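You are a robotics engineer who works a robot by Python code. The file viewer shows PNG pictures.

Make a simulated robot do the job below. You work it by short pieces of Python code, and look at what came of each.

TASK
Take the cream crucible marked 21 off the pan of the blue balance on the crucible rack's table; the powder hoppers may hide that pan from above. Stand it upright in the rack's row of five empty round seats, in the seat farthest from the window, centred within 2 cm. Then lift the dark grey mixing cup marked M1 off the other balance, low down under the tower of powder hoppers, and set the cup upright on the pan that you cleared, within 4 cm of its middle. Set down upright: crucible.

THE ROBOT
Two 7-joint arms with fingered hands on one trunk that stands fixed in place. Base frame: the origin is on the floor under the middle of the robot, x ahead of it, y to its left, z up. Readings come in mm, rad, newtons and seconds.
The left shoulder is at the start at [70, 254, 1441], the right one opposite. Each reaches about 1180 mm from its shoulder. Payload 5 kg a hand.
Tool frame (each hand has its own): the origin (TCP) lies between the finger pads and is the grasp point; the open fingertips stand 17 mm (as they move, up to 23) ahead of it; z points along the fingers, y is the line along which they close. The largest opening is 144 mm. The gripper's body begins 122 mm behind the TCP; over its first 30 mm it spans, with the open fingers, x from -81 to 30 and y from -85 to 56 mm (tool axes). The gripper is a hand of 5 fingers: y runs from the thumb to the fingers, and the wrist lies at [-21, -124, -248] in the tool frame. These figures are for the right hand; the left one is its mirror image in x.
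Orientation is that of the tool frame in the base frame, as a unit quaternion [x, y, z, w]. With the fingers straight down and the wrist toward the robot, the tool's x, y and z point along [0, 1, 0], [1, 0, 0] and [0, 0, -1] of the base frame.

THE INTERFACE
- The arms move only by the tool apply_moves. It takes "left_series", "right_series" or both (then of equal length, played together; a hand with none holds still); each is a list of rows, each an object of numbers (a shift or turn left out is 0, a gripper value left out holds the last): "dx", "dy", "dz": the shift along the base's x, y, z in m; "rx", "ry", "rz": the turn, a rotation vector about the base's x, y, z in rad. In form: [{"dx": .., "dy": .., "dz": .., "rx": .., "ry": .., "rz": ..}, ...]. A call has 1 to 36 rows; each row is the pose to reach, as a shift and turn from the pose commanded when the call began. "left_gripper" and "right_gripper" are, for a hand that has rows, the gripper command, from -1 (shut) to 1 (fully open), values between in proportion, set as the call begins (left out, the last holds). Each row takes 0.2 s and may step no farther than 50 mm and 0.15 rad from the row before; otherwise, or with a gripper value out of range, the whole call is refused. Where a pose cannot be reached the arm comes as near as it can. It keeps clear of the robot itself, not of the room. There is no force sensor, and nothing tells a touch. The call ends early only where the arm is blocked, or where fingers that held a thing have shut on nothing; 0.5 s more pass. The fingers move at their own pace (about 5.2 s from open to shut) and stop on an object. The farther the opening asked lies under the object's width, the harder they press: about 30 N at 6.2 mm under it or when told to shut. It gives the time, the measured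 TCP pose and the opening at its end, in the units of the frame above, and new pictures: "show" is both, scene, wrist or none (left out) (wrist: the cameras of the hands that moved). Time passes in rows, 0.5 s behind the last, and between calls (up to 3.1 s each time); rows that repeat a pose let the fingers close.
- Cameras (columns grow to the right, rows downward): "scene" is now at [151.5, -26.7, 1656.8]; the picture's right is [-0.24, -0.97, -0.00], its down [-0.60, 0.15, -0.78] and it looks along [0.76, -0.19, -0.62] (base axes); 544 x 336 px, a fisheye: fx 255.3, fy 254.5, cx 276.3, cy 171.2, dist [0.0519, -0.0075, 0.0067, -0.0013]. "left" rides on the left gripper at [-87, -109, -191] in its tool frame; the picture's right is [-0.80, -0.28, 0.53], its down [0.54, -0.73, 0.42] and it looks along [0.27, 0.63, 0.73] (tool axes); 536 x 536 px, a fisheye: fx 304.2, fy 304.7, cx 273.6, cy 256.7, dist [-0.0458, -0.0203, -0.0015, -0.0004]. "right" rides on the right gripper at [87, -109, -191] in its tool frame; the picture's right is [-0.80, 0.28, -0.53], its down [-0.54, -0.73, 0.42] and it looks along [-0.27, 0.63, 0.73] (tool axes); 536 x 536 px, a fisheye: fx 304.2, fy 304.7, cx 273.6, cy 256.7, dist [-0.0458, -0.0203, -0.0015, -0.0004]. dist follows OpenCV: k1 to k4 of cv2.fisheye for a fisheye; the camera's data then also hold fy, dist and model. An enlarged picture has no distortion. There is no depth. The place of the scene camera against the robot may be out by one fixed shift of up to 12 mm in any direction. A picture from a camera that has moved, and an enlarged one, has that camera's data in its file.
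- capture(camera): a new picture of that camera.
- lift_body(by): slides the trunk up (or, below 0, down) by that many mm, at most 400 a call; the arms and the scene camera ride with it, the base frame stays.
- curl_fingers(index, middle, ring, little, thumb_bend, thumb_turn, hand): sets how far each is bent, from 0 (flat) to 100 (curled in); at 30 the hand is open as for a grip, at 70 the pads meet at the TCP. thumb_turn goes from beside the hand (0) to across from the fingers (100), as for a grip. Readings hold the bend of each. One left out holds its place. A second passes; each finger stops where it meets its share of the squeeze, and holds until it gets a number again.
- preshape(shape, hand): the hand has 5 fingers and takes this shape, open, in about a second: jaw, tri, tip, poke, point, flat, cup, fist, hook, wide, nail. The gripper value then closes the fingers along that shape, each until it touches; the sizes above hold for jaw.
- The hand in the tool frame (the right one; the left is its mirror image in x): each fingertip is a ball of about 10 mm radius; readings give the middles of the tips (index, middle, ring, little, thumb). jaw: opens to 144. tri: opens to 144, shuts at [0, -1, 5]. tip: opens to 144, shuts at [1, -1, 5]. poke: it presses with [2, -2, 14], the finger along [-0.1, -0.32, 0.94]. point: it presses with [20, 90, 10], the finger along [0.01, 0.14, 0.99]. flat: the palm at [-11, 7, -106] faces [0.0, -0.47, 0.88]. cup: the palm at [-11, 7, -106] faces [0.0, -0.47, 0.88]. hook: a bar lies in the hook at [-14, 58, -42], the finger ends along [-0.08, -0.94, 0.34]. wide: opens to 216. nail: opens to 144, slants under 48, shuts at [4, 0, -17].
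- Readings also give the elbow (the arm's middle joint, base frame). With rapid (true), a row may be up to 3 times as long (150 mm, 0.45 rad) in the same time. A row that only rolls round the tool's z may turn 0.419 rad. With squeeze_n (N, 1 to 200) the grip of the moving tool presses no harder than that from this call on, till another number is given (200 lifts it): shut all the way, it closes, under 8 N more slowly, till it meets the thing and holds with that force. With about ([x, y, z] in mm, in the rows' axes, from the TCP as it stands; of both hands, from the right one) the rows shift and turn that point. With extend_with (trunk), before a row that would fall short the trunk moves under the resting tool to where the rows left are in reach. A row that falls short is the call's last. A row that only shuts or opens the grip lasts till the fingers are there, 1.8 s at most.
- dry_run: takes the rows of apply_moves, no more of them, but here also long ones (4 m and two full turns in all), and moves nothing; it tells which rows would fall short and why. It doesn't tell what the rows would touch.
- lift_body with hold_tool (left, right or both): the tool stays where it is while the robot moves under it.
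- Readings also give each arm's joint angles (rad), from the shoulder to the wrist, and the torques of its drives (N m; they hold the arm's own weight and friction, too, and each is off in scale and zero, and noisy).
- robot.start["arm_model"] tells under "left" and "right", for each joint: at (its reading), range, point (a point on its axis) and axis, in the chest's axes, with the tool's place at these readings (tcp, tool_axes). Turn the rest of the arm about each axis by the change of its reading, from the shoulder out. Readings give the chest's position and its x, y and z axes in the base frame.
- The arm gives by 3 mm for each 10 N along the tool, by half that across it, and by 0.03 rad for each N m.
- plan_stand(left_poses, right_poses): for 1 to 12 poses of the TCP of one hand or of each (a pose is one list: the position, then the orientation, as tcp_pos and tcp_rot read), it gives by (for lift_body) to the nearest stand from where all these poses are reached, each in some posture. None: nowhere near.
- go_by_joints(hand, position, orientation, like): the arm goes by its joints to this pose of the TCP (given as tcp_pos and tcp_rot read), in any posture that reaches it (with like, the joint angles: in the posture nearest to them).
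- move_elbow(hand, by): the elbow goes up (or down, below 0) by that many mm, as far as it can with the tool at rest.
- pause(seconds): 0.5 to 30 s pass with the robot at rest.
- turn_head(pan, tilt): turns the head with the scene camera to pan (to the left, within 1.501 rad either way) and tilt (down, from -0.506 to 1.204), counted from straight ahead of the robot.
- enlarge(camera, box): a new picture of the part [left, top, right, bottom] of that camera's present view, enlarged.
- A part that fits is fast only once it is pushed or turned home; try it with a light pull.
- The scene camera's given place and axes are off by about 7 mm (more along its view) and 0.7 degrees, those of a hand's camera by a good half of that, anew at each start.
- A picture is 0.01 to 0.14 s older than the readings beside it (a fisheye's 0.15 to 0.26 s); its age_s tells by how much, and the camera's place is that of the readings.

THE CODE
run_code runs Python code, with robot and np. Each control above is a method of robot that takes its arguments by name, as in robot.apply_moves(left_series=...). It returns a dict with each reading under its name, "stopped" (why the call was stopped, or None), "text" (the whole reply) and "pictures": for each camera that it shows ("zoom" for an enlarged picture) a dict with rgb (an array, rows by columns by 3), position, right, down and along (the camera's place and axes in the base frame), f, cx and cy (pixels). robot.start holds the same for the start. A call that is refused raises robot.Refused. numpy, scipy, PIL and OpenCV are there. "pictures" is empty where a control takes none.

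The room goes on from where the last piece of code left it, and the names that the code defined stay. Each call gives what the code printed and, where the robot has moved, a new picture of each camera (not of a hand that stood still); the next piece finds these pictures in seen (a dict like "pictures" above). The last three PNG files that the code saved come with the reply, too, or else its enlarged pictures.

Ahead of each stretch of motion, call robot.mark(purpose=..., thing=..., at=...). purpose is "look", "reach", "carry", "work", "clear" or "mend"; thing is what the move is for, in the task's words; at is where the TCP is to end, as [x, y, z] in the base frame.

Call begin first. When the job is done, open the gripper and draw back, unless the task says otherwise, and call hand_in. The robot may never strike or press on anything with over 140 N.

Request:
begin()

```text
The code runs in /workdir/runs/start0.
time_s: 0.0
left_tcp_pos: [418.6, 252.9, 925.6]
left_tcp_rot: [0.707, 0.707, -0.001, -0.001]
left_gripper_width: 143.9
left_shape: jaw
left_bend: [30.0, 30.0, 30.0, 30.0, 30.0, 97.0]
left_fingertips: [[-8.5, 80.5, 4.3], [16.2, 81.8, 6.2], [39.6, 84.1, -0.4], [60.4, 79.9, -25.2], [0.0, -83.3, 2.7]]
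left_joint angles: [-0.452, 0.393, -0.108, 2.512, 0.079, -1.375, 0.384]
left_joint torques: [4.56, 8.44, 4.8, 25.05, -0.89, 1.92, 0.08]
left_elbow: [-87.8, 428.9, 1035.6]
right_tcp_pos: [467.3, -486.9, 927.0]
right_tcp_rot: [0.707, 0.707, -0.001, -0.002]
right_gripper_width: 143.6
right_shape: jaw
right_bend: [30.0, 30.0, 30.0, 30.0, 30.0, 97.0]
right_fingertips: [[9.1, 81.4, 5.2], [-16.6, 81.8, 5.9], [-39.2, 83.2, -0.1], [-61.4, 79.7, -25.6], [0.5, -83.4, 3.0]]
right_joint angles: [-0.675, 0.958, 0.298, 2.241, 0.634, -0.937, 0.483]
right_joint torques: [6.9, 18.76, 13.69, 12.11, -0.97, 2.05, 0.05]
right_elbow: [-65.9, -643.5, 1216.7]
trunk travel left (down, up): [-539.0, 401.0]
chest position: [1.6, -2.4, 1440.6]
chest axes: [[1.0, -0.0004, -0.0016], [0.0004, 1.0, 0.0012], [0.0016, -0.0012, 1.0]]
head pan, tilt: [-0.244, 0.668]
at 0 s; pictures: scene, right, left
```

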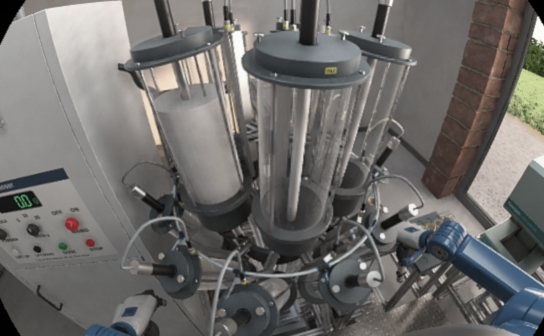

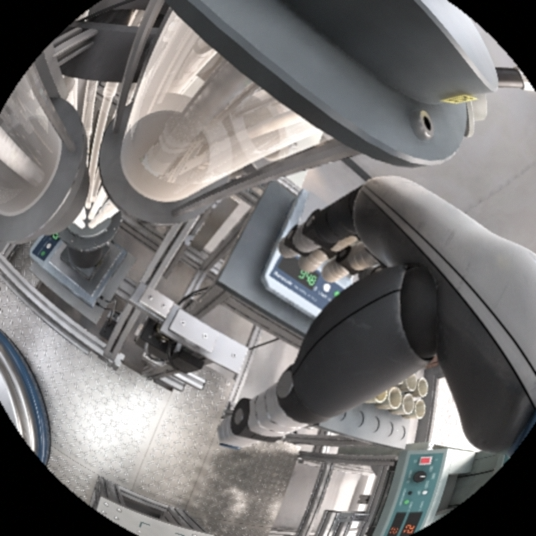

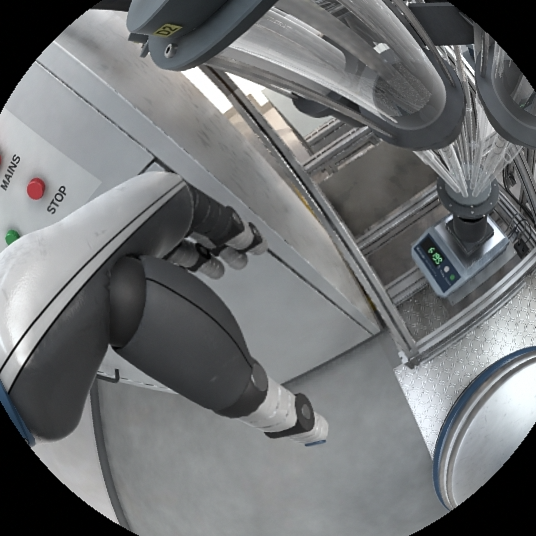

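```python
import pprint
s=robot.start
for k,v in s.items():
    if k not in('pictures','text'): pprint.pprint((k,v))
for k,v in s['pictures'].items():
    print(k,{a:(b if a!='rgb' else b.shape) for a,b in v.items()})
from PIL import Image
import cv2
def save(p,name,sc=1):
    im=Image.fromarray(p['rgb'] if isinstance(p,dict) else p)
    if sc!=1: im=im.resize((int(im.width*sc),int(im.height*sc)),Image.LANCZOS)
    im.save(name)
save(s['pictures']['scene'],'a.png',2.5)
save(s['pictures']['right'],'b.png',2)
save(s['pictures']['left'],'c.png',2)
```

```text
('stopped', None)
('time_s', 0.0)
('left_tcp_pos', [418.6, 252.9, 925.6])
('left_tcp_rot', [0.707, 0.707, -0.001, -0.001])
('left_gripper_width', 143.9)
('left_shape', 'jaw')
('left_bend', [30.0, 30.0, 30.0, 30.0, 30.0, 97.0])
('left_fingertips',
 [[-8.5, 80.5, 4.3],
  [16.2, 81.8, 6.2],
  [39.6, 84.1, -0.4],
  [60.4, 79.9, -25.2],
  [0.0, -83.3, 2.7]])
('left_joint angles', [-0.452, 0.393, -0.108, 2.512, 0.079, -1.375, 0.384])
('left_joint torques', [4.56, 8.44, 4.8, 25.05, -0.89, 1.92, 0.08])
('left_elbow', [-87.8, 428.9, 1035.6])
('right_tcp_pos', [467.3, -486.9, 927.0])
('right_tcp_rot', [0.707, 0.707, -0.001, -0.002])
('right_gripper_width', 143.6)
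('right_shape', 'jaw')
('right_bend', [30.0, 30.0, 30.0, 30.0, 30.0, 97.0])
('right_fingertips',
 [[9.1, 81.4, 5.2],
  [-16.6, 81.8, 5.9],
  [-39.2, 83.2, -0.1],
  [-61.4, 79.7, -25.6],
  [0.5, -83.4, 3.0]])
('right_joint angles', [-0.675, 0.958, 0.298, 2.241, 0.634, -0.937, 0.483])
('right_joint torques', [6.9, 18.76, 13.69, 12.11, -0.97, 2.05, 0.05])
('right_elbow', [-65.9, -643.5, 1216.7])
('trunk travel left (down, up)', [-539.0, 401.0])
('chest position', [1.6, -2.4, 1440.6])
('chest axes',
 [[1.0, -0.0004, -0.0016], [0.0004, 1.0, 0.0012], [0.0016, -0.0012, 1.0]])
('head pan, tilt', [-0.244, 0.668])
('arm_model',
 {'left': {'at': [-0.45274,
                  0.392,
                  -0.10821,
                  2.51101,
                  0.07854,
                  -1.37567,
                  0.38397],
           'axis': [[0.0, -1.0, 0.0012],
                    [0.8999, -0.0005, -0.436],
                    [0.4029, -0.381, 0.8322],
                    [-0.2628, -0.9191, -0.2936],
                    [-0.8423, 0.3669, -0.3948],
                    [-0.2989, -0.9275, -0.2244],
                    [-0.6033, 0.0014, 0.7975]],
           'point': [[67.7, 173.5, 0.3],
                     [67.7, 255.5, 0.2],
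                     [11.2, 309.0, -116.6],
                     [-90.0, 430.3, -405.8],
                     [43.0, 384.6, -381.8],
                     [290.4, 276.8, -265.8],
                     [323.6, 276.7, -309.7]],
           'range': [[-1.15192, 2.96706],
                     [-0.40143, 2.56563],
                     [-2.56563, 2.56563],
                     [0.03491, 2.51327],
                     [-2.86234, 2.86234],
                     [-2.00713, 2.00713],
                     [-3.00197, 3.00197]],
           'slides': [False, False, False, False, False, False, False],
           'tcp': [415.2, 255.1, -513.8],
           'tool_axes': [[0.0001, 1.0, -0.0017],
                         [1.0, -0.0001, 0.0018],
                         [0.0018, -0.0017, -1.0]]},
  'right': {'at': [-0.67579,
                   0.95731,
                   0.2981,
                   2.24048,
                   0.63338,
                   -0.93742,
                   0.48363],
            'axis': [[0.0, -1.0, 0.0012],
                     [-0.7812, 0.0008, 0.6242],
                     [-0.3594, -0.8182, -0.4487],
                     [0.2585, -0.5493, 0.7946],
                     [0.9261, 0.375, -0.042],
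                     [0.3711, -0.8847, 0.282],
                     [0.6034, -0.0011, -0.7974]],
            'point': [[67.7, -169.9, 0.7],
                      [67.7, -251.9, 0.8],
                      [17.3, -366.8, -62.2],
                      [-68.9, -640.8, -223.5],
                      [68.8, -615.3, -250.6],
                      [340.8, -505.1, -263.0],
                      [374.0, -505.2, -306.9]],
            'range': [[-1.15192, 2.96706],
                      [-0.40143, 2.56563],
                      [-2.56563, 2.56563],
                      [0.03491, 2.51327],
                      [-2.86234, 2.86234],
                      [-2.00713, 2.00713],
                      [-3.00197, 3.00197]],
            'slides': [False, False, False, False, False, False, False],
            'tcp': [465.6, -484.2, -511.0],
            'tool_axes': [[-0.0003, 1.0, -0.0017],
                          [1.0, 0.0003, 0.002],
                          [0.002, -0.0016, -1.0]]}})
scene {'position': array([ 151.5,  -26.7, 1656.8]), 'right': array([-2.423e-01, -9.702e-01, -8.000e-04]), 'down': array([-0.603 ,  0.1513, -0.7833]), 'along': array([ 0.7601, -0.1893, -0.6216]), 'f': 255.3, 'cx': 276.3, 'cy': 171.2, 'fy': 254.5, 'dist': array([ 0.0519, -0.0075,  0.0067, -0.0013]), 'model': 'fisheye', 'age_s': 0.189, 'rgb': (336, 544, 3)}
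right {'position': array([ 359.6, -398.7, 1117.4]), 'right': array([ 0.285 , -0.797 ,  0.5325]), 'down': array([-0.7263, -0.5422, -0.4226]), 'along': array([ 0.6256, -0.2663, -0.7334]), 'f': 304.2, 'cx': 273.6, 'cy': 256.7, 'fy': 304.7, 'dist': array([-0.0458, -0.0203, -0.0015, -0.0004]), 'model': 'fisheye', 'age_s': 0.233, 'rgb': (536, 536, 3)}
left {'position': array([ 310.6,  165.3, 1117.2]), 'right': array([-0.2851, -0.7951, -0.5354]), 'down': array([-0.7255,  0.5439, -0.4216]), 'along': array([ 0.6264,  0.2682, -0.7319]), 'f': 304.2, 'cx': 273.6, 'cy': 256.7, 'fy': 304.7, 'dist': array([-0.0458, -0.0203, -0.0015, -0.0004]), 'model': 'fisheye', 'age_s': 0.248, 'rgb': (536, 536, 3)}
at 0 s; pictures: a.png, b.png, c.png
```

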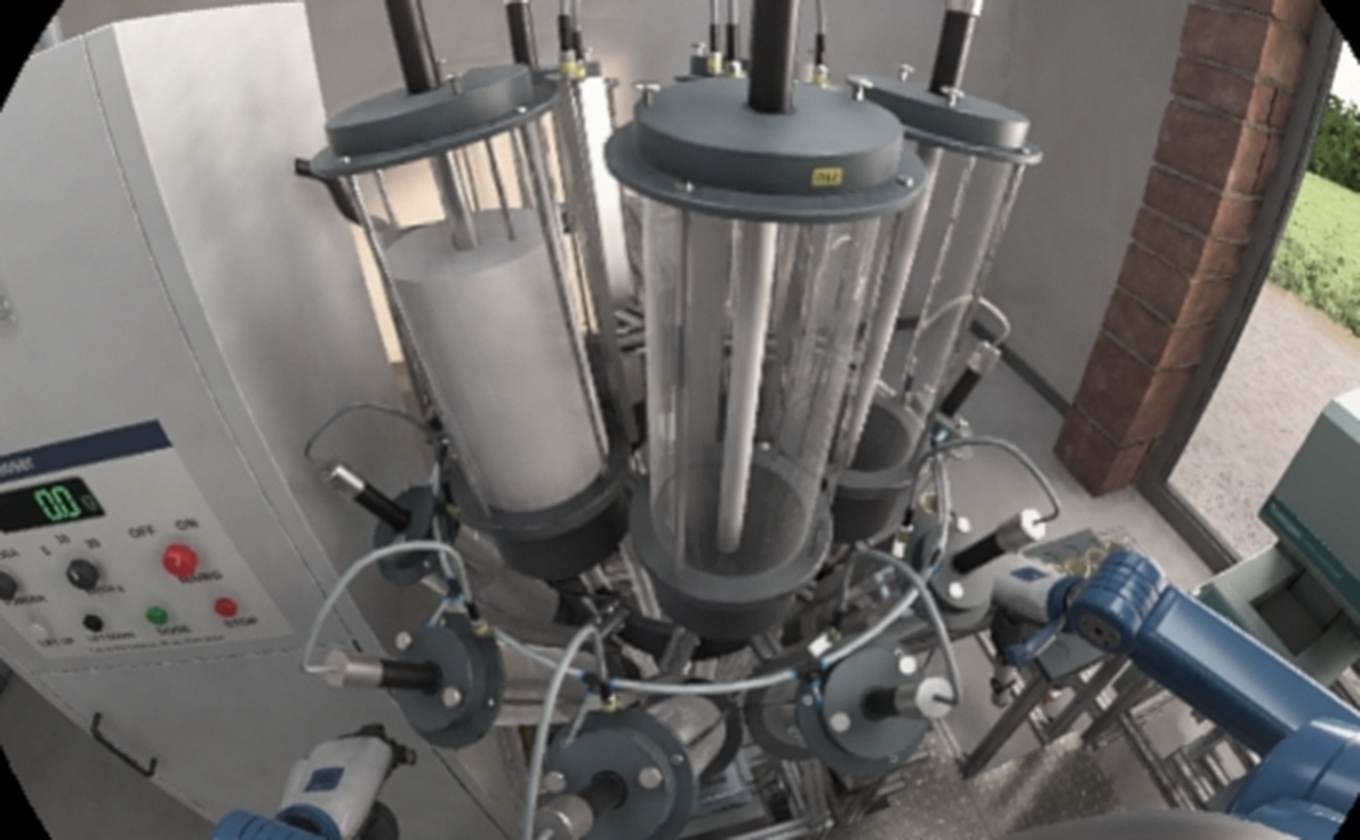

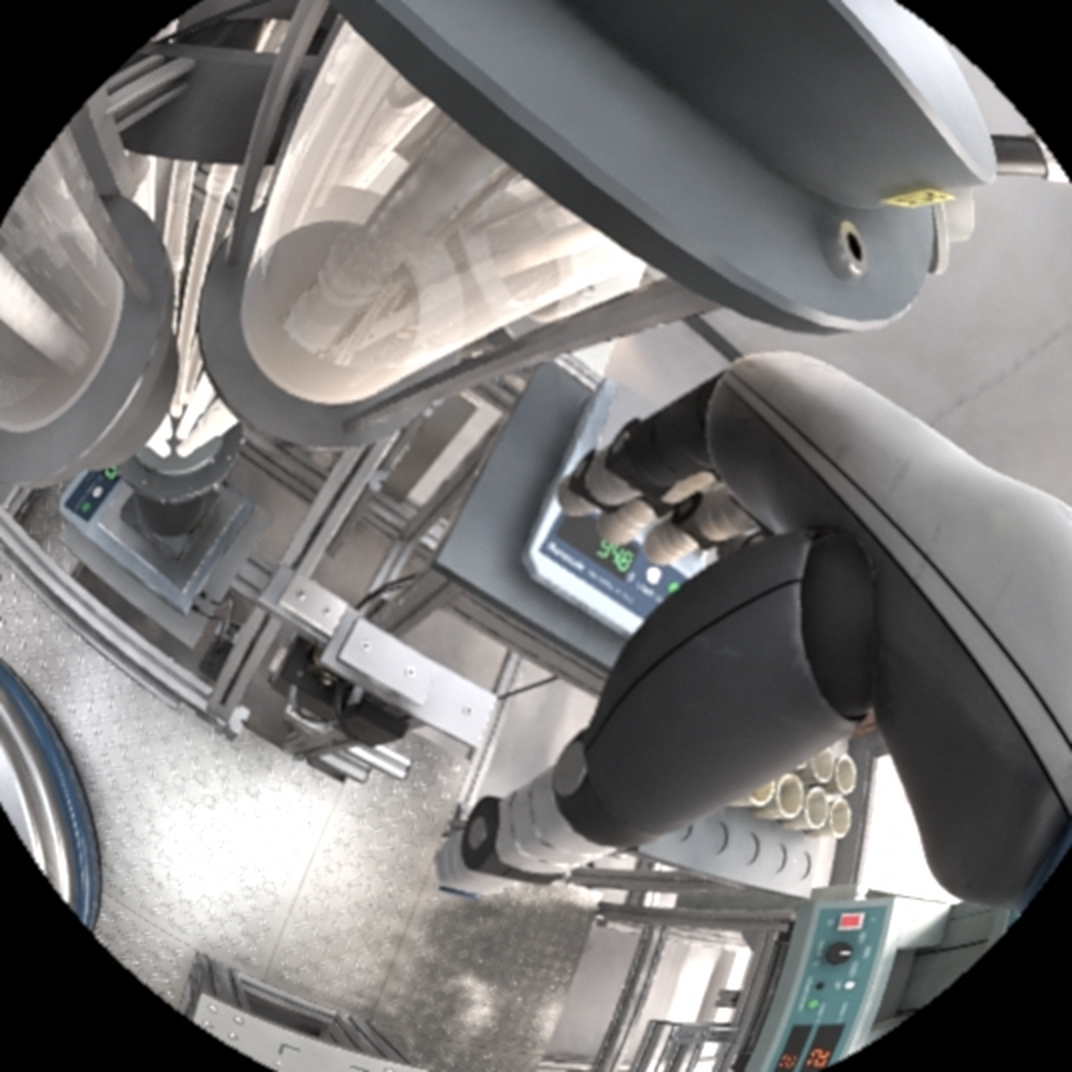

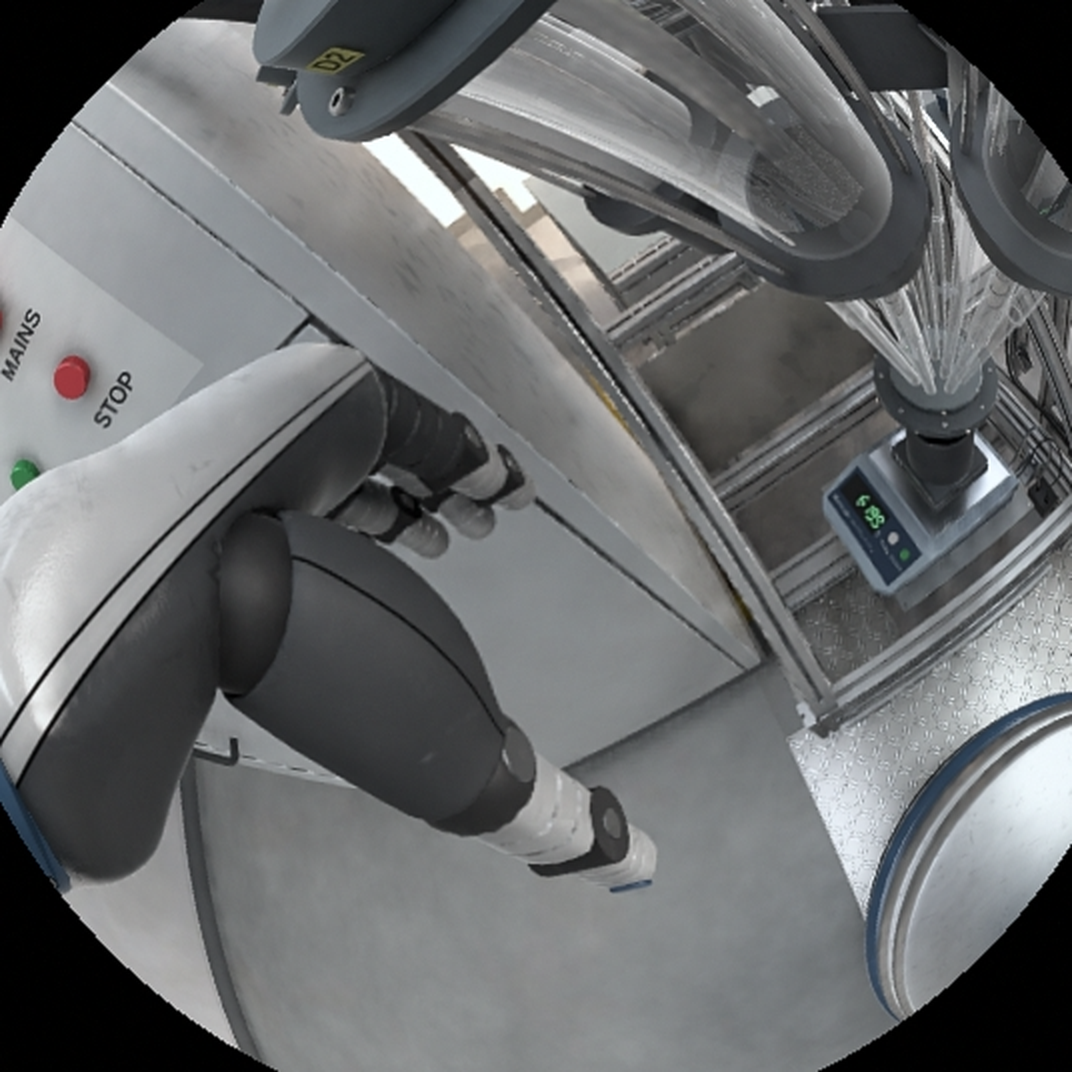

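```python
from scipy.spatial.transform import Rotation as Rot
from PIL import ImageDraw
np.set_printoptions(precision=3,suppress=True,linewidth=150)
def ray(p,u,v):
    fx=p['f']; fy=p.get('fy',fx)
    x=(u-p['cx'])/fx; y=(v-p['cy'])/fy
    if p.get('model')=='fisheye':
        k=p['dist']; td=np.hypot(x,y); t=td
        for _ in range(20):
            f=t*(1+k[0]*t**2+k[1]*t**4+k[2]*t**6+k[3]*t**8)-td
            d=1+3*k[0]*t**2+5*k[1]*t**4+7*k[2]*t**6+9*k[3]*t**8
            t-=f/d
        s_=np.sin(t)/td if td>1e-9 else 1
        c=np.array([x*s_,y*s_,np.cos(t)])
    else:
        c=np.array([x,y,1.]); c/=np.linalg.norm(c)
    d=c[0]*np.array(p['right'])+c[1]*np.array(p['down'])+c[2]*np.array(p['along'])
    return np.array(p['position'],float),d/np.linalg.norm(d)
def proj(p,P):
    d=np.array(P,float)-np.array(p['position'])
    c=np.array([d@p['right'],d@p['down'],d@p['along']])
    fx=p['f']; fy=p.get('fy',fx)
    if p.get('model')=='fisheye':
        k=p['dist']; r=np.hypot(c[0],c[1]); t=np.arctan2(r,c[2])
        td=t*(1+k[0]*t**2+k[1]*t**4+k[2]*t**6+k[3]*t**8)
        return np.array([p['cx']+fx*td*c[0]/r,p['cy']+fy*td*c[1]/r])
    return np.array([p['cx']+fx*c[0]/c[2],p['cy']+fy*c[1]/c[2]])
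def tri(*obs):
    A=np.zeros((3,3));b=np.zeros(3);rs=[]
    for p,u,v in obs:
        o,d=ray(p,u,v); M=np.eye(3)-np.outer(d,d); A+=M;b+=M@o; rs.append((o,M))
    X=np.linalg.solve(A,b)
    return X,[round(float(np.linalg.norm(M@(X-o))),1) for o,M in rs]
def onz(p,u,v,z):
    o,d=ray(p,u,v); return o+d*(z-o[2])/d[2]
def zoom(cam,box):
    return robot.enlarge(camera=cam,box=box)['pictures']['zoom']
S0=s['pictures']['scene'];R0=s['pictures']['right'];L0=s['pictures']['left']
zl=zoom('left',[396,160,536,300]); zr=zoom('right',[15,190,145,320]); zr2=zoom('right',[200,160,380,340])
for z in(zl,zr,zr2): print({a:(b if a!='rgb' else b.shape) for a,b in z.items()})
save(zl,'a.png');save(zr,'b.png');save(zr2,'c.png')
```

```text
{'position': array([ 310.6,  165.3, 1117.2]), 'right': array([-0.285, -0.795, -0.535]), 'down': array([-0.726,  0.544, -0.422]), 'along': array([ 0.626,  0.268, -0.732]), 'f': 548.4, 'cx': -236.4, 'cy': 350.6, 'age_s': 0.248, 'rgb': (536, 536, 3)}
{'position': array([ 359.6, -398.7, 1117.4]), 'right': array([ 0.285, -0.797,  0.532]), 'down': array([-0.726, -0.542, -0.423]), 'along': array([ 0.626, -0.266, -0.733]), 'f': 635.3, 'cx': 824.4, 'cy': 273.7, 'age_s': 0.233, 'rgb': (536, 536, 3)}
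{'position': array([ 359.6, -398.7, 1117.4]), 'right': array([ 0.285, -0.797,  0.532]), 'down': array([-0.726, -0.542, -0.423]), 'along': array([ 0.626, -0.266, -0.733]), 'f': 831.9, 'cx': 215.6, 'cy': 289.3, 'age_s': 0.233, 'rgb': (536, 536, 3)}
at 0 s; pictures: a.png, b.png, c.png
```

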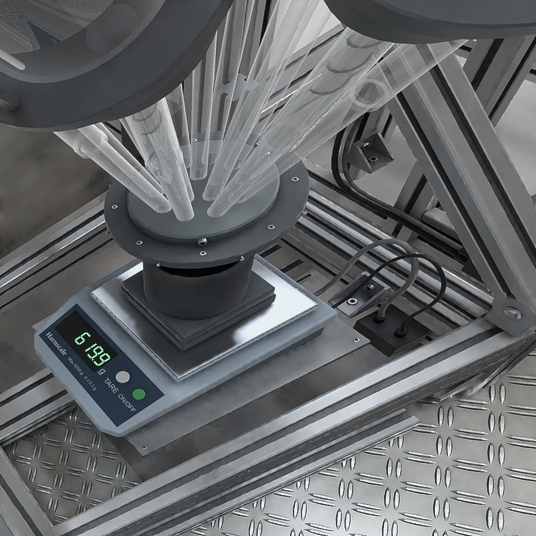

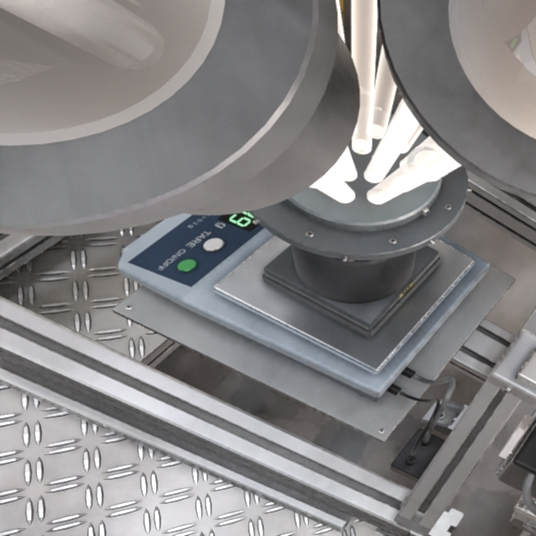

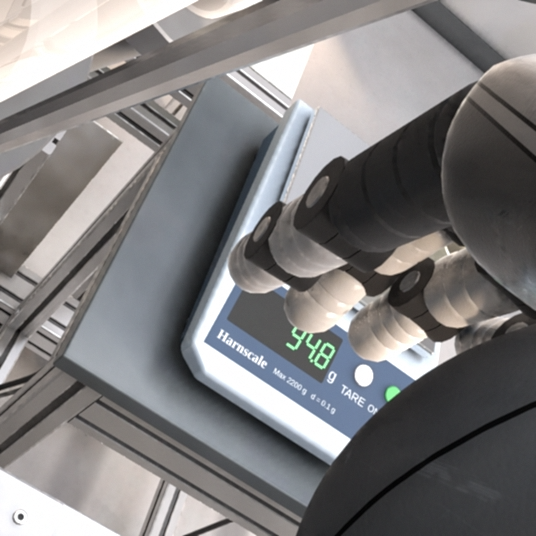

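```python
for n,a,b in [('green',(138,394),(187,265)),('tare',(122,377),(213,244)),('pan near-left',(177,381),(214,288)),('pan near-right',(318,306),(378,370)),('base top near-left',(183,338),(264,267)),('base top near-right',(275,289),(369,324)),('plate corner',(143,456),(113,309)),('plate screw',(144,446),(129,308)),('plate screw2',(357,340),(381,430))]:
    print(n,*tri((zl,*a),(zr,*b)))
zl2=zoom('left',[435,180,515,260]); zr3=zoom('right',[45,210,125,290])
save(zl2,'a.png',2);save(zr3,'b.png',2)
zr4=zoom('right',[300,340,450,490]);save(zr4,'c.png',2)
```

```text
green [605.905 -17.074 226.641] [0.5, 0.5]
tare [638.736 -16.694 226.679] [0.7, 0.7]
pan near-left [590.94  -60.801 246.729] [1.4, 1.4]
pan near-right [ 591.58  -241.885  247.431] [2.0, 2.0]
base top near-left [622.841 -92.821 288.272] [0.9, 0.9]
base top near-right [ 621.548 -209.409  287.193] [1.0, 1.0]
plate corner [546.111  22.129 161.417] [1.5, 1.5]
plate screw [555.435  12.311 163.379] [0.3, 0.3]
plate screw2 [ 554.204 -275.383  164.37 ] [0.9, 0.9]
at 0 s; pictures: a.png, b.png, c.png
```

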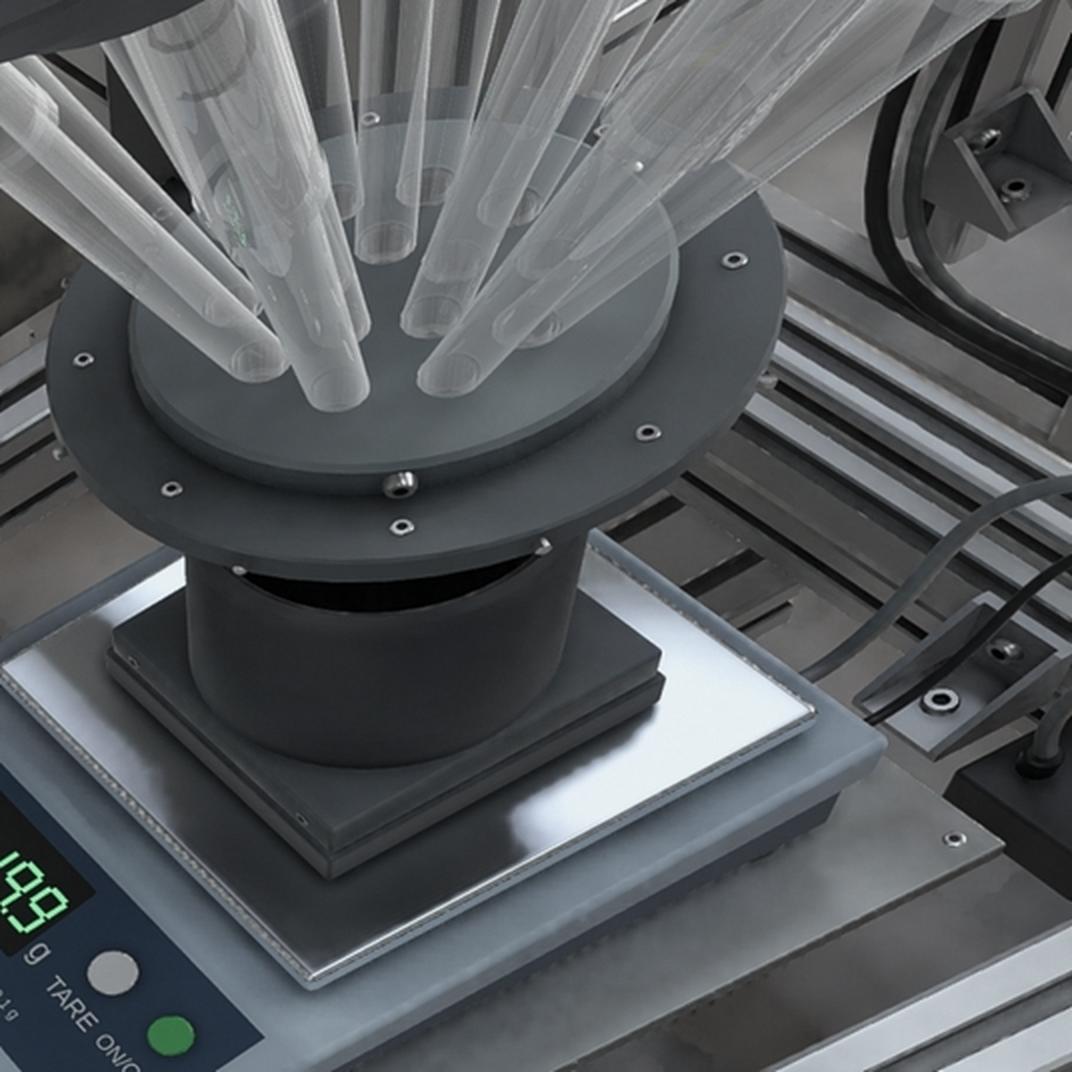

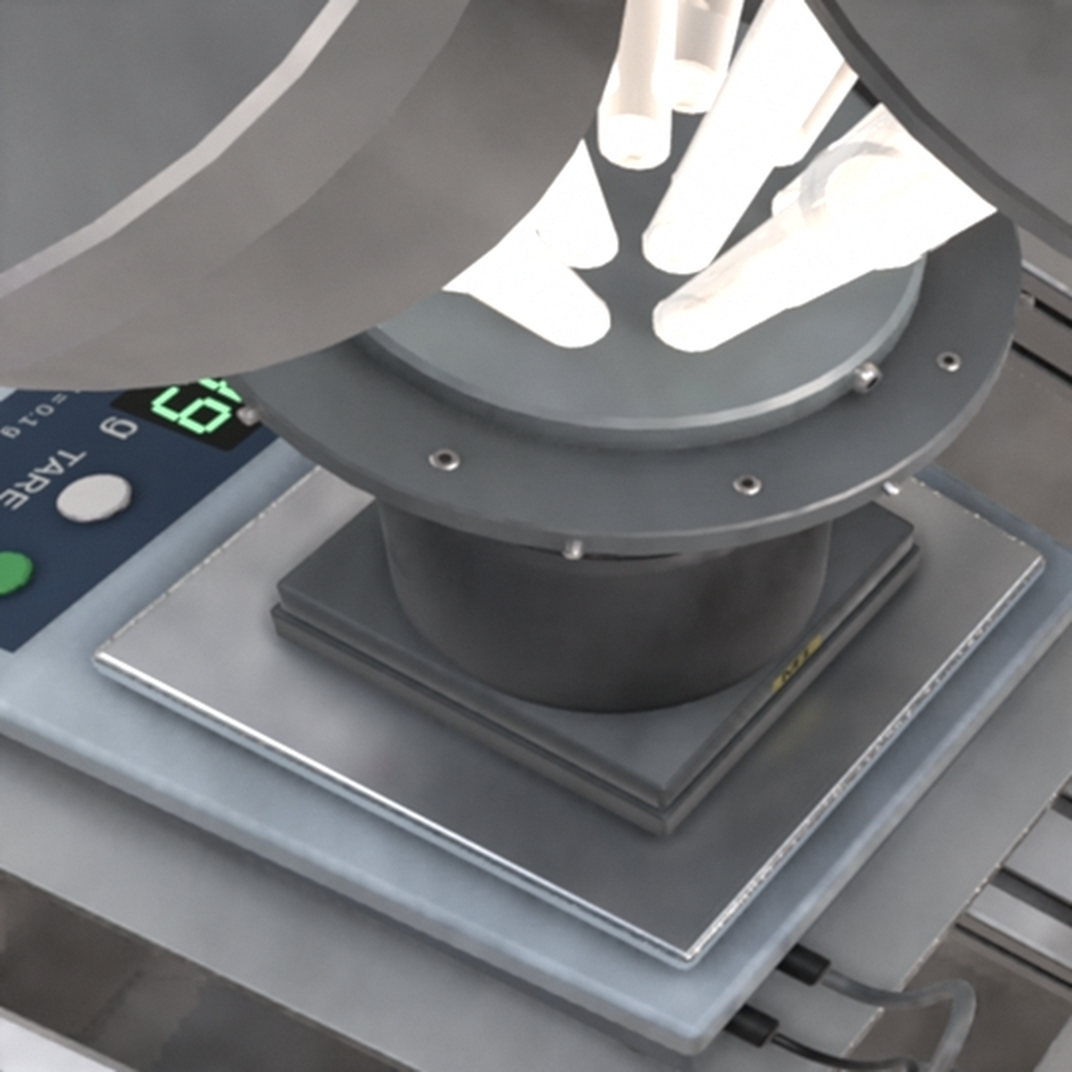

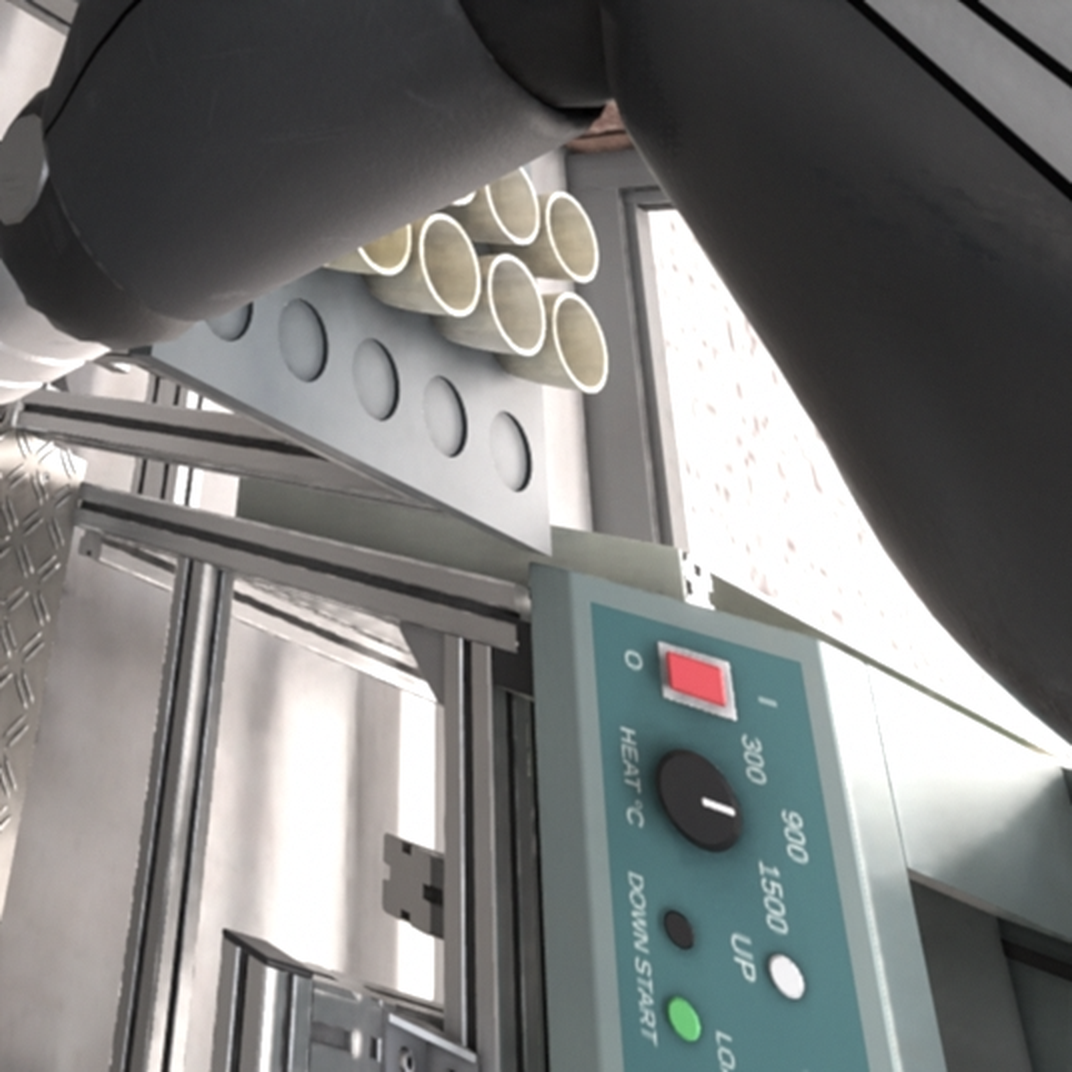

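```python
def t2(a,pa,b,pb,sa=2,sb=2): return tri((a,pa[0]/sa,pa[1]/sa),(b,pb[0]/sb,pb[1]/sb))
for n,a,b in [('pan NL',(311,978),(98,657)),('pan NR',(815,712),(688,957)),('base top NL',(331,838),(279,587)),('base top NR',(659,648),(663,789)),('base bot NL',(330,879),(274,633)),('base bot NR',(661,698),(664,838)),('screw',(648,432),(444,459)),('screw2',(734,260),(747,484)),('side screw',(543,545),(247,415)),('side screw2',(769,380),(572,548))]:
    print(n,*t2(zl2,a,zr3,b))
z1=zoom('scene',[370,180,520,330]);z2=zoom('scene',[110,176,290,336]);z3=zoom('scene',[270,160,446,336])
save(z1,'a.png',2);save(z2,'b.png',2);save(z3,'c.png',2)
print(z1['rgb'].shape,z2['rgb'].shape)
```

```text
pan NL [591.092 -62.643 251.193] [0.1, 0.1]
pan NR [ 591.039 -241.34   250.53 ] [0.5, 0.5]
base top NL [622.443 -92.871 284.365] [0.7, 0.7]
base top NR [ 622.59  -210.189  288.547] [0.5, 0.5]
base bot NL [619.202 -91.067 255.3  ] [0.3, 0.3]
base bot NR [ 619.527 -212.754  254.169] [0.1, 0.1]
screw [ 606.471 -166.892  479.947] [0.4, 0.4]
screw2 [ 639.366 -218.045  479.012] [0.4, 0.4]
side screw [ 595.195 -129.409  474.171] [0.5, 0.5]
side screw2 [ 604.804 -199.023  473.585] [0.3, 0.3]
(544, 544, 3) (544, 544, 3)
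at 0 s; pictures: a.png, b.png, c.png
```

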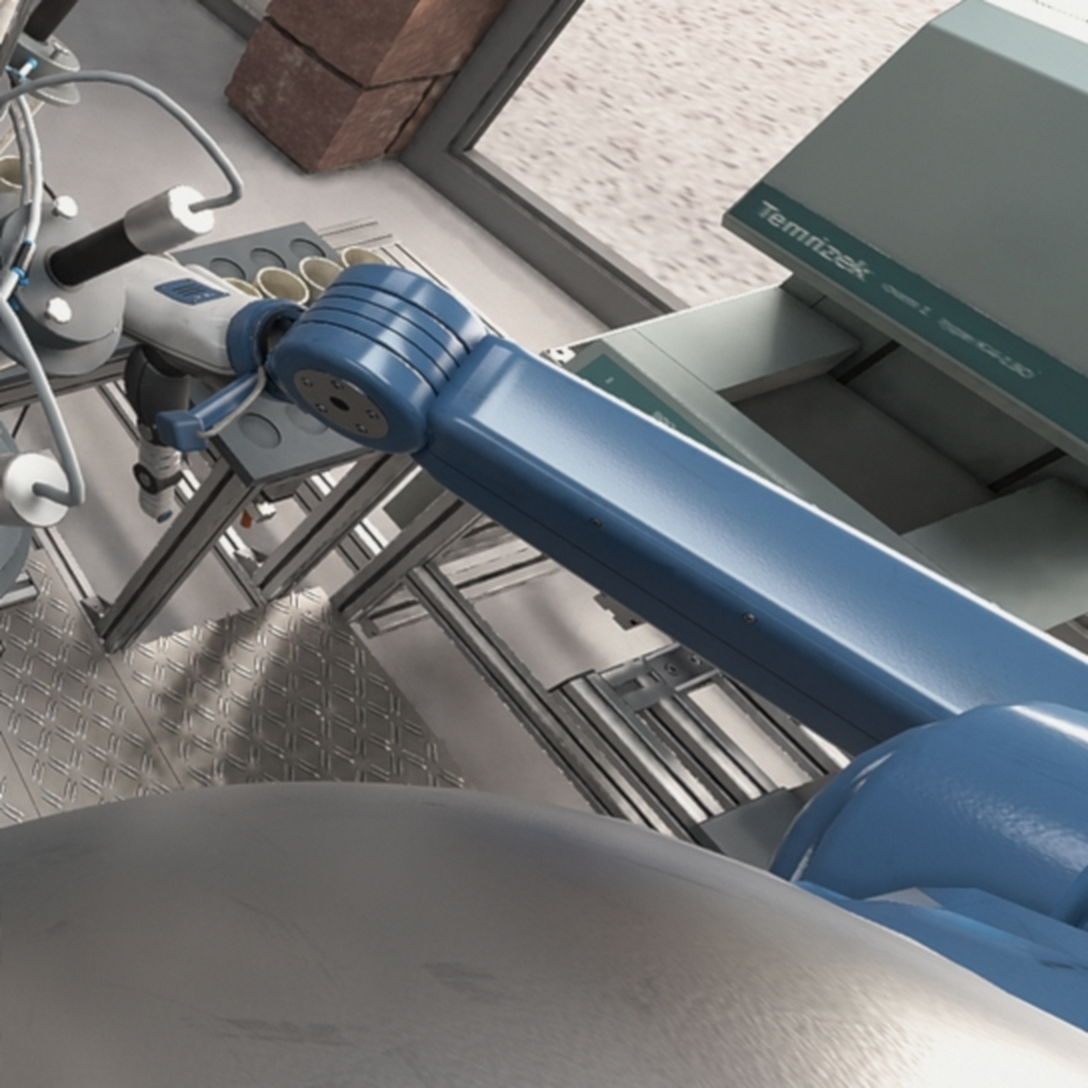

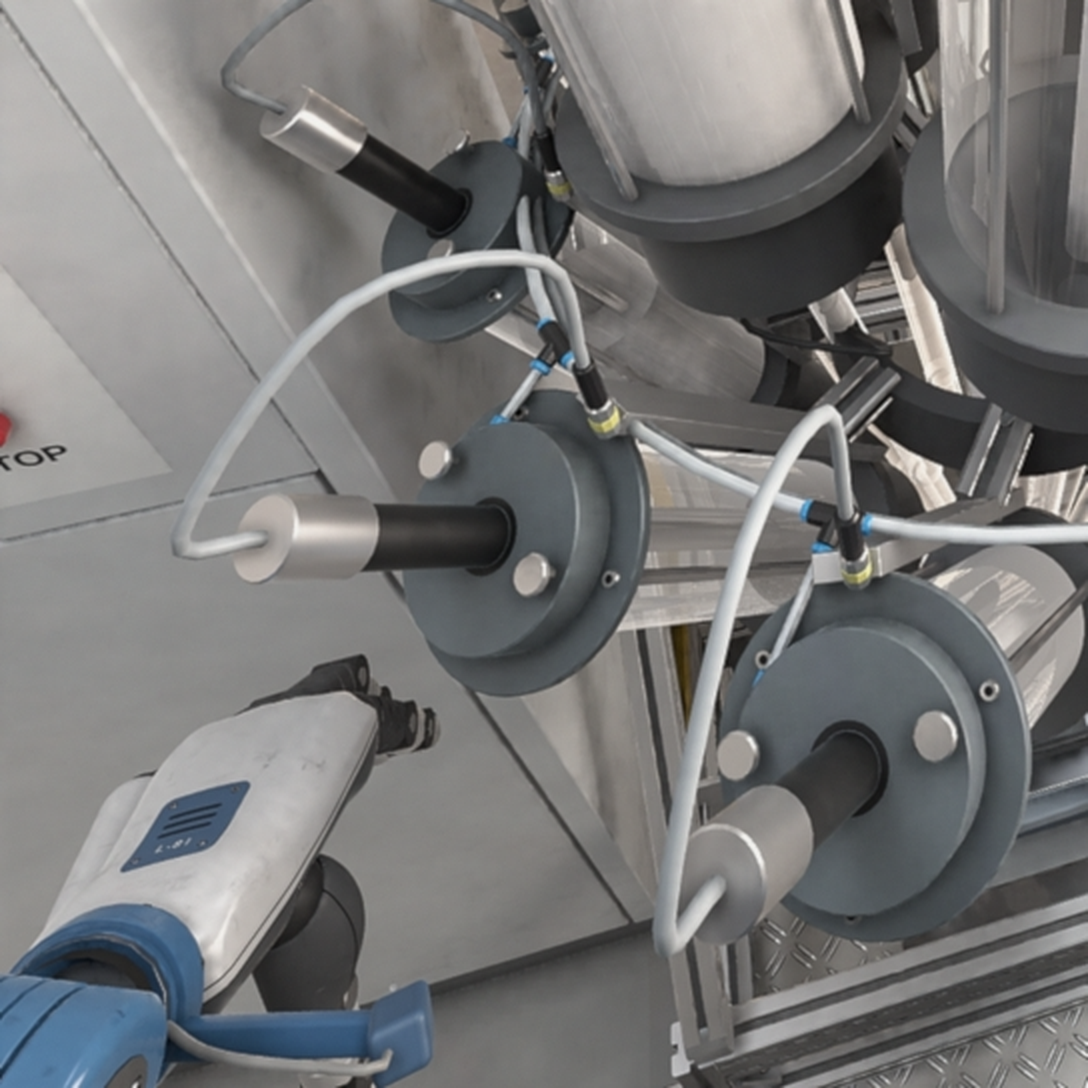

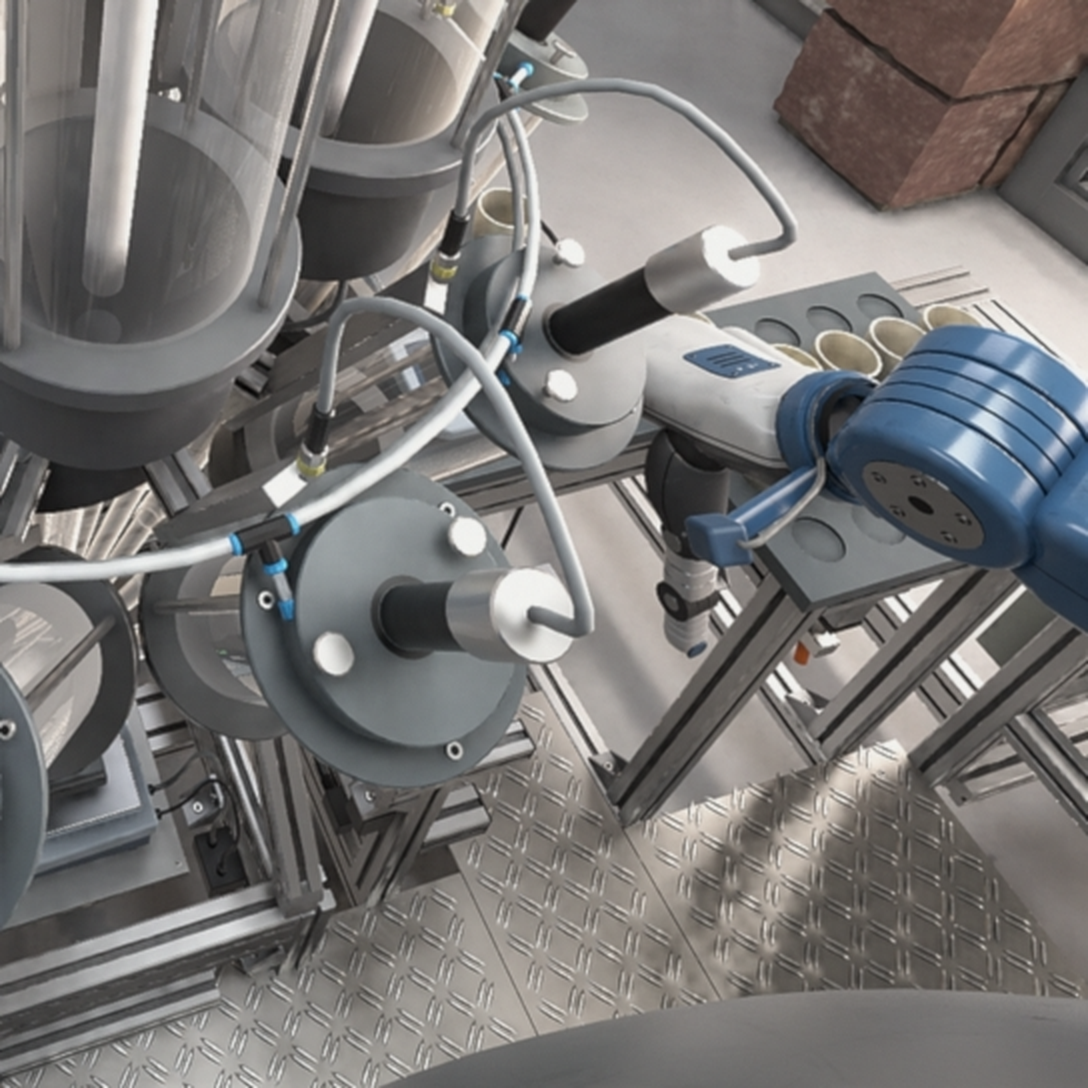

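```python
print('seat1',*t2(z3,(818,540),zr4,(226,300)))
print('seat2',*t2(z3,(880,521),zr4,(301,340)))
print('corner',*t2(z3,(808,600),zr4,(150,355)))
print('plate screw2',*t2(z3,(178,863),zr,(381,430),2,1), tri((zl,357,340),(zr,381,430)))
za=zoom('right',[356,0,536,180]);zb=zoom('left',[110,0,290,120]);zc=zoom('right',[100,250,290,440])
save(za,'a.png',2);save(zb,'b.png',2);save(zc,'c.png',2)
```

```text
seat1 [ 523.551 -846.762  643.304] [12.6, 12.6]
seat2 [ 544.768 -967.295  585.282] [14.6, 14.6]
corner [ 452.012 -720.798  740.605] [10.2, 10.2]
plate screw2 [ 546.358 -282.445  228.53 ] [4.5, 4.5] (array([ 554.204, -275.383,  164.37 ]), [0.9, 0.9])
at 0 s; pictures: a.png, b.png, c.png
```

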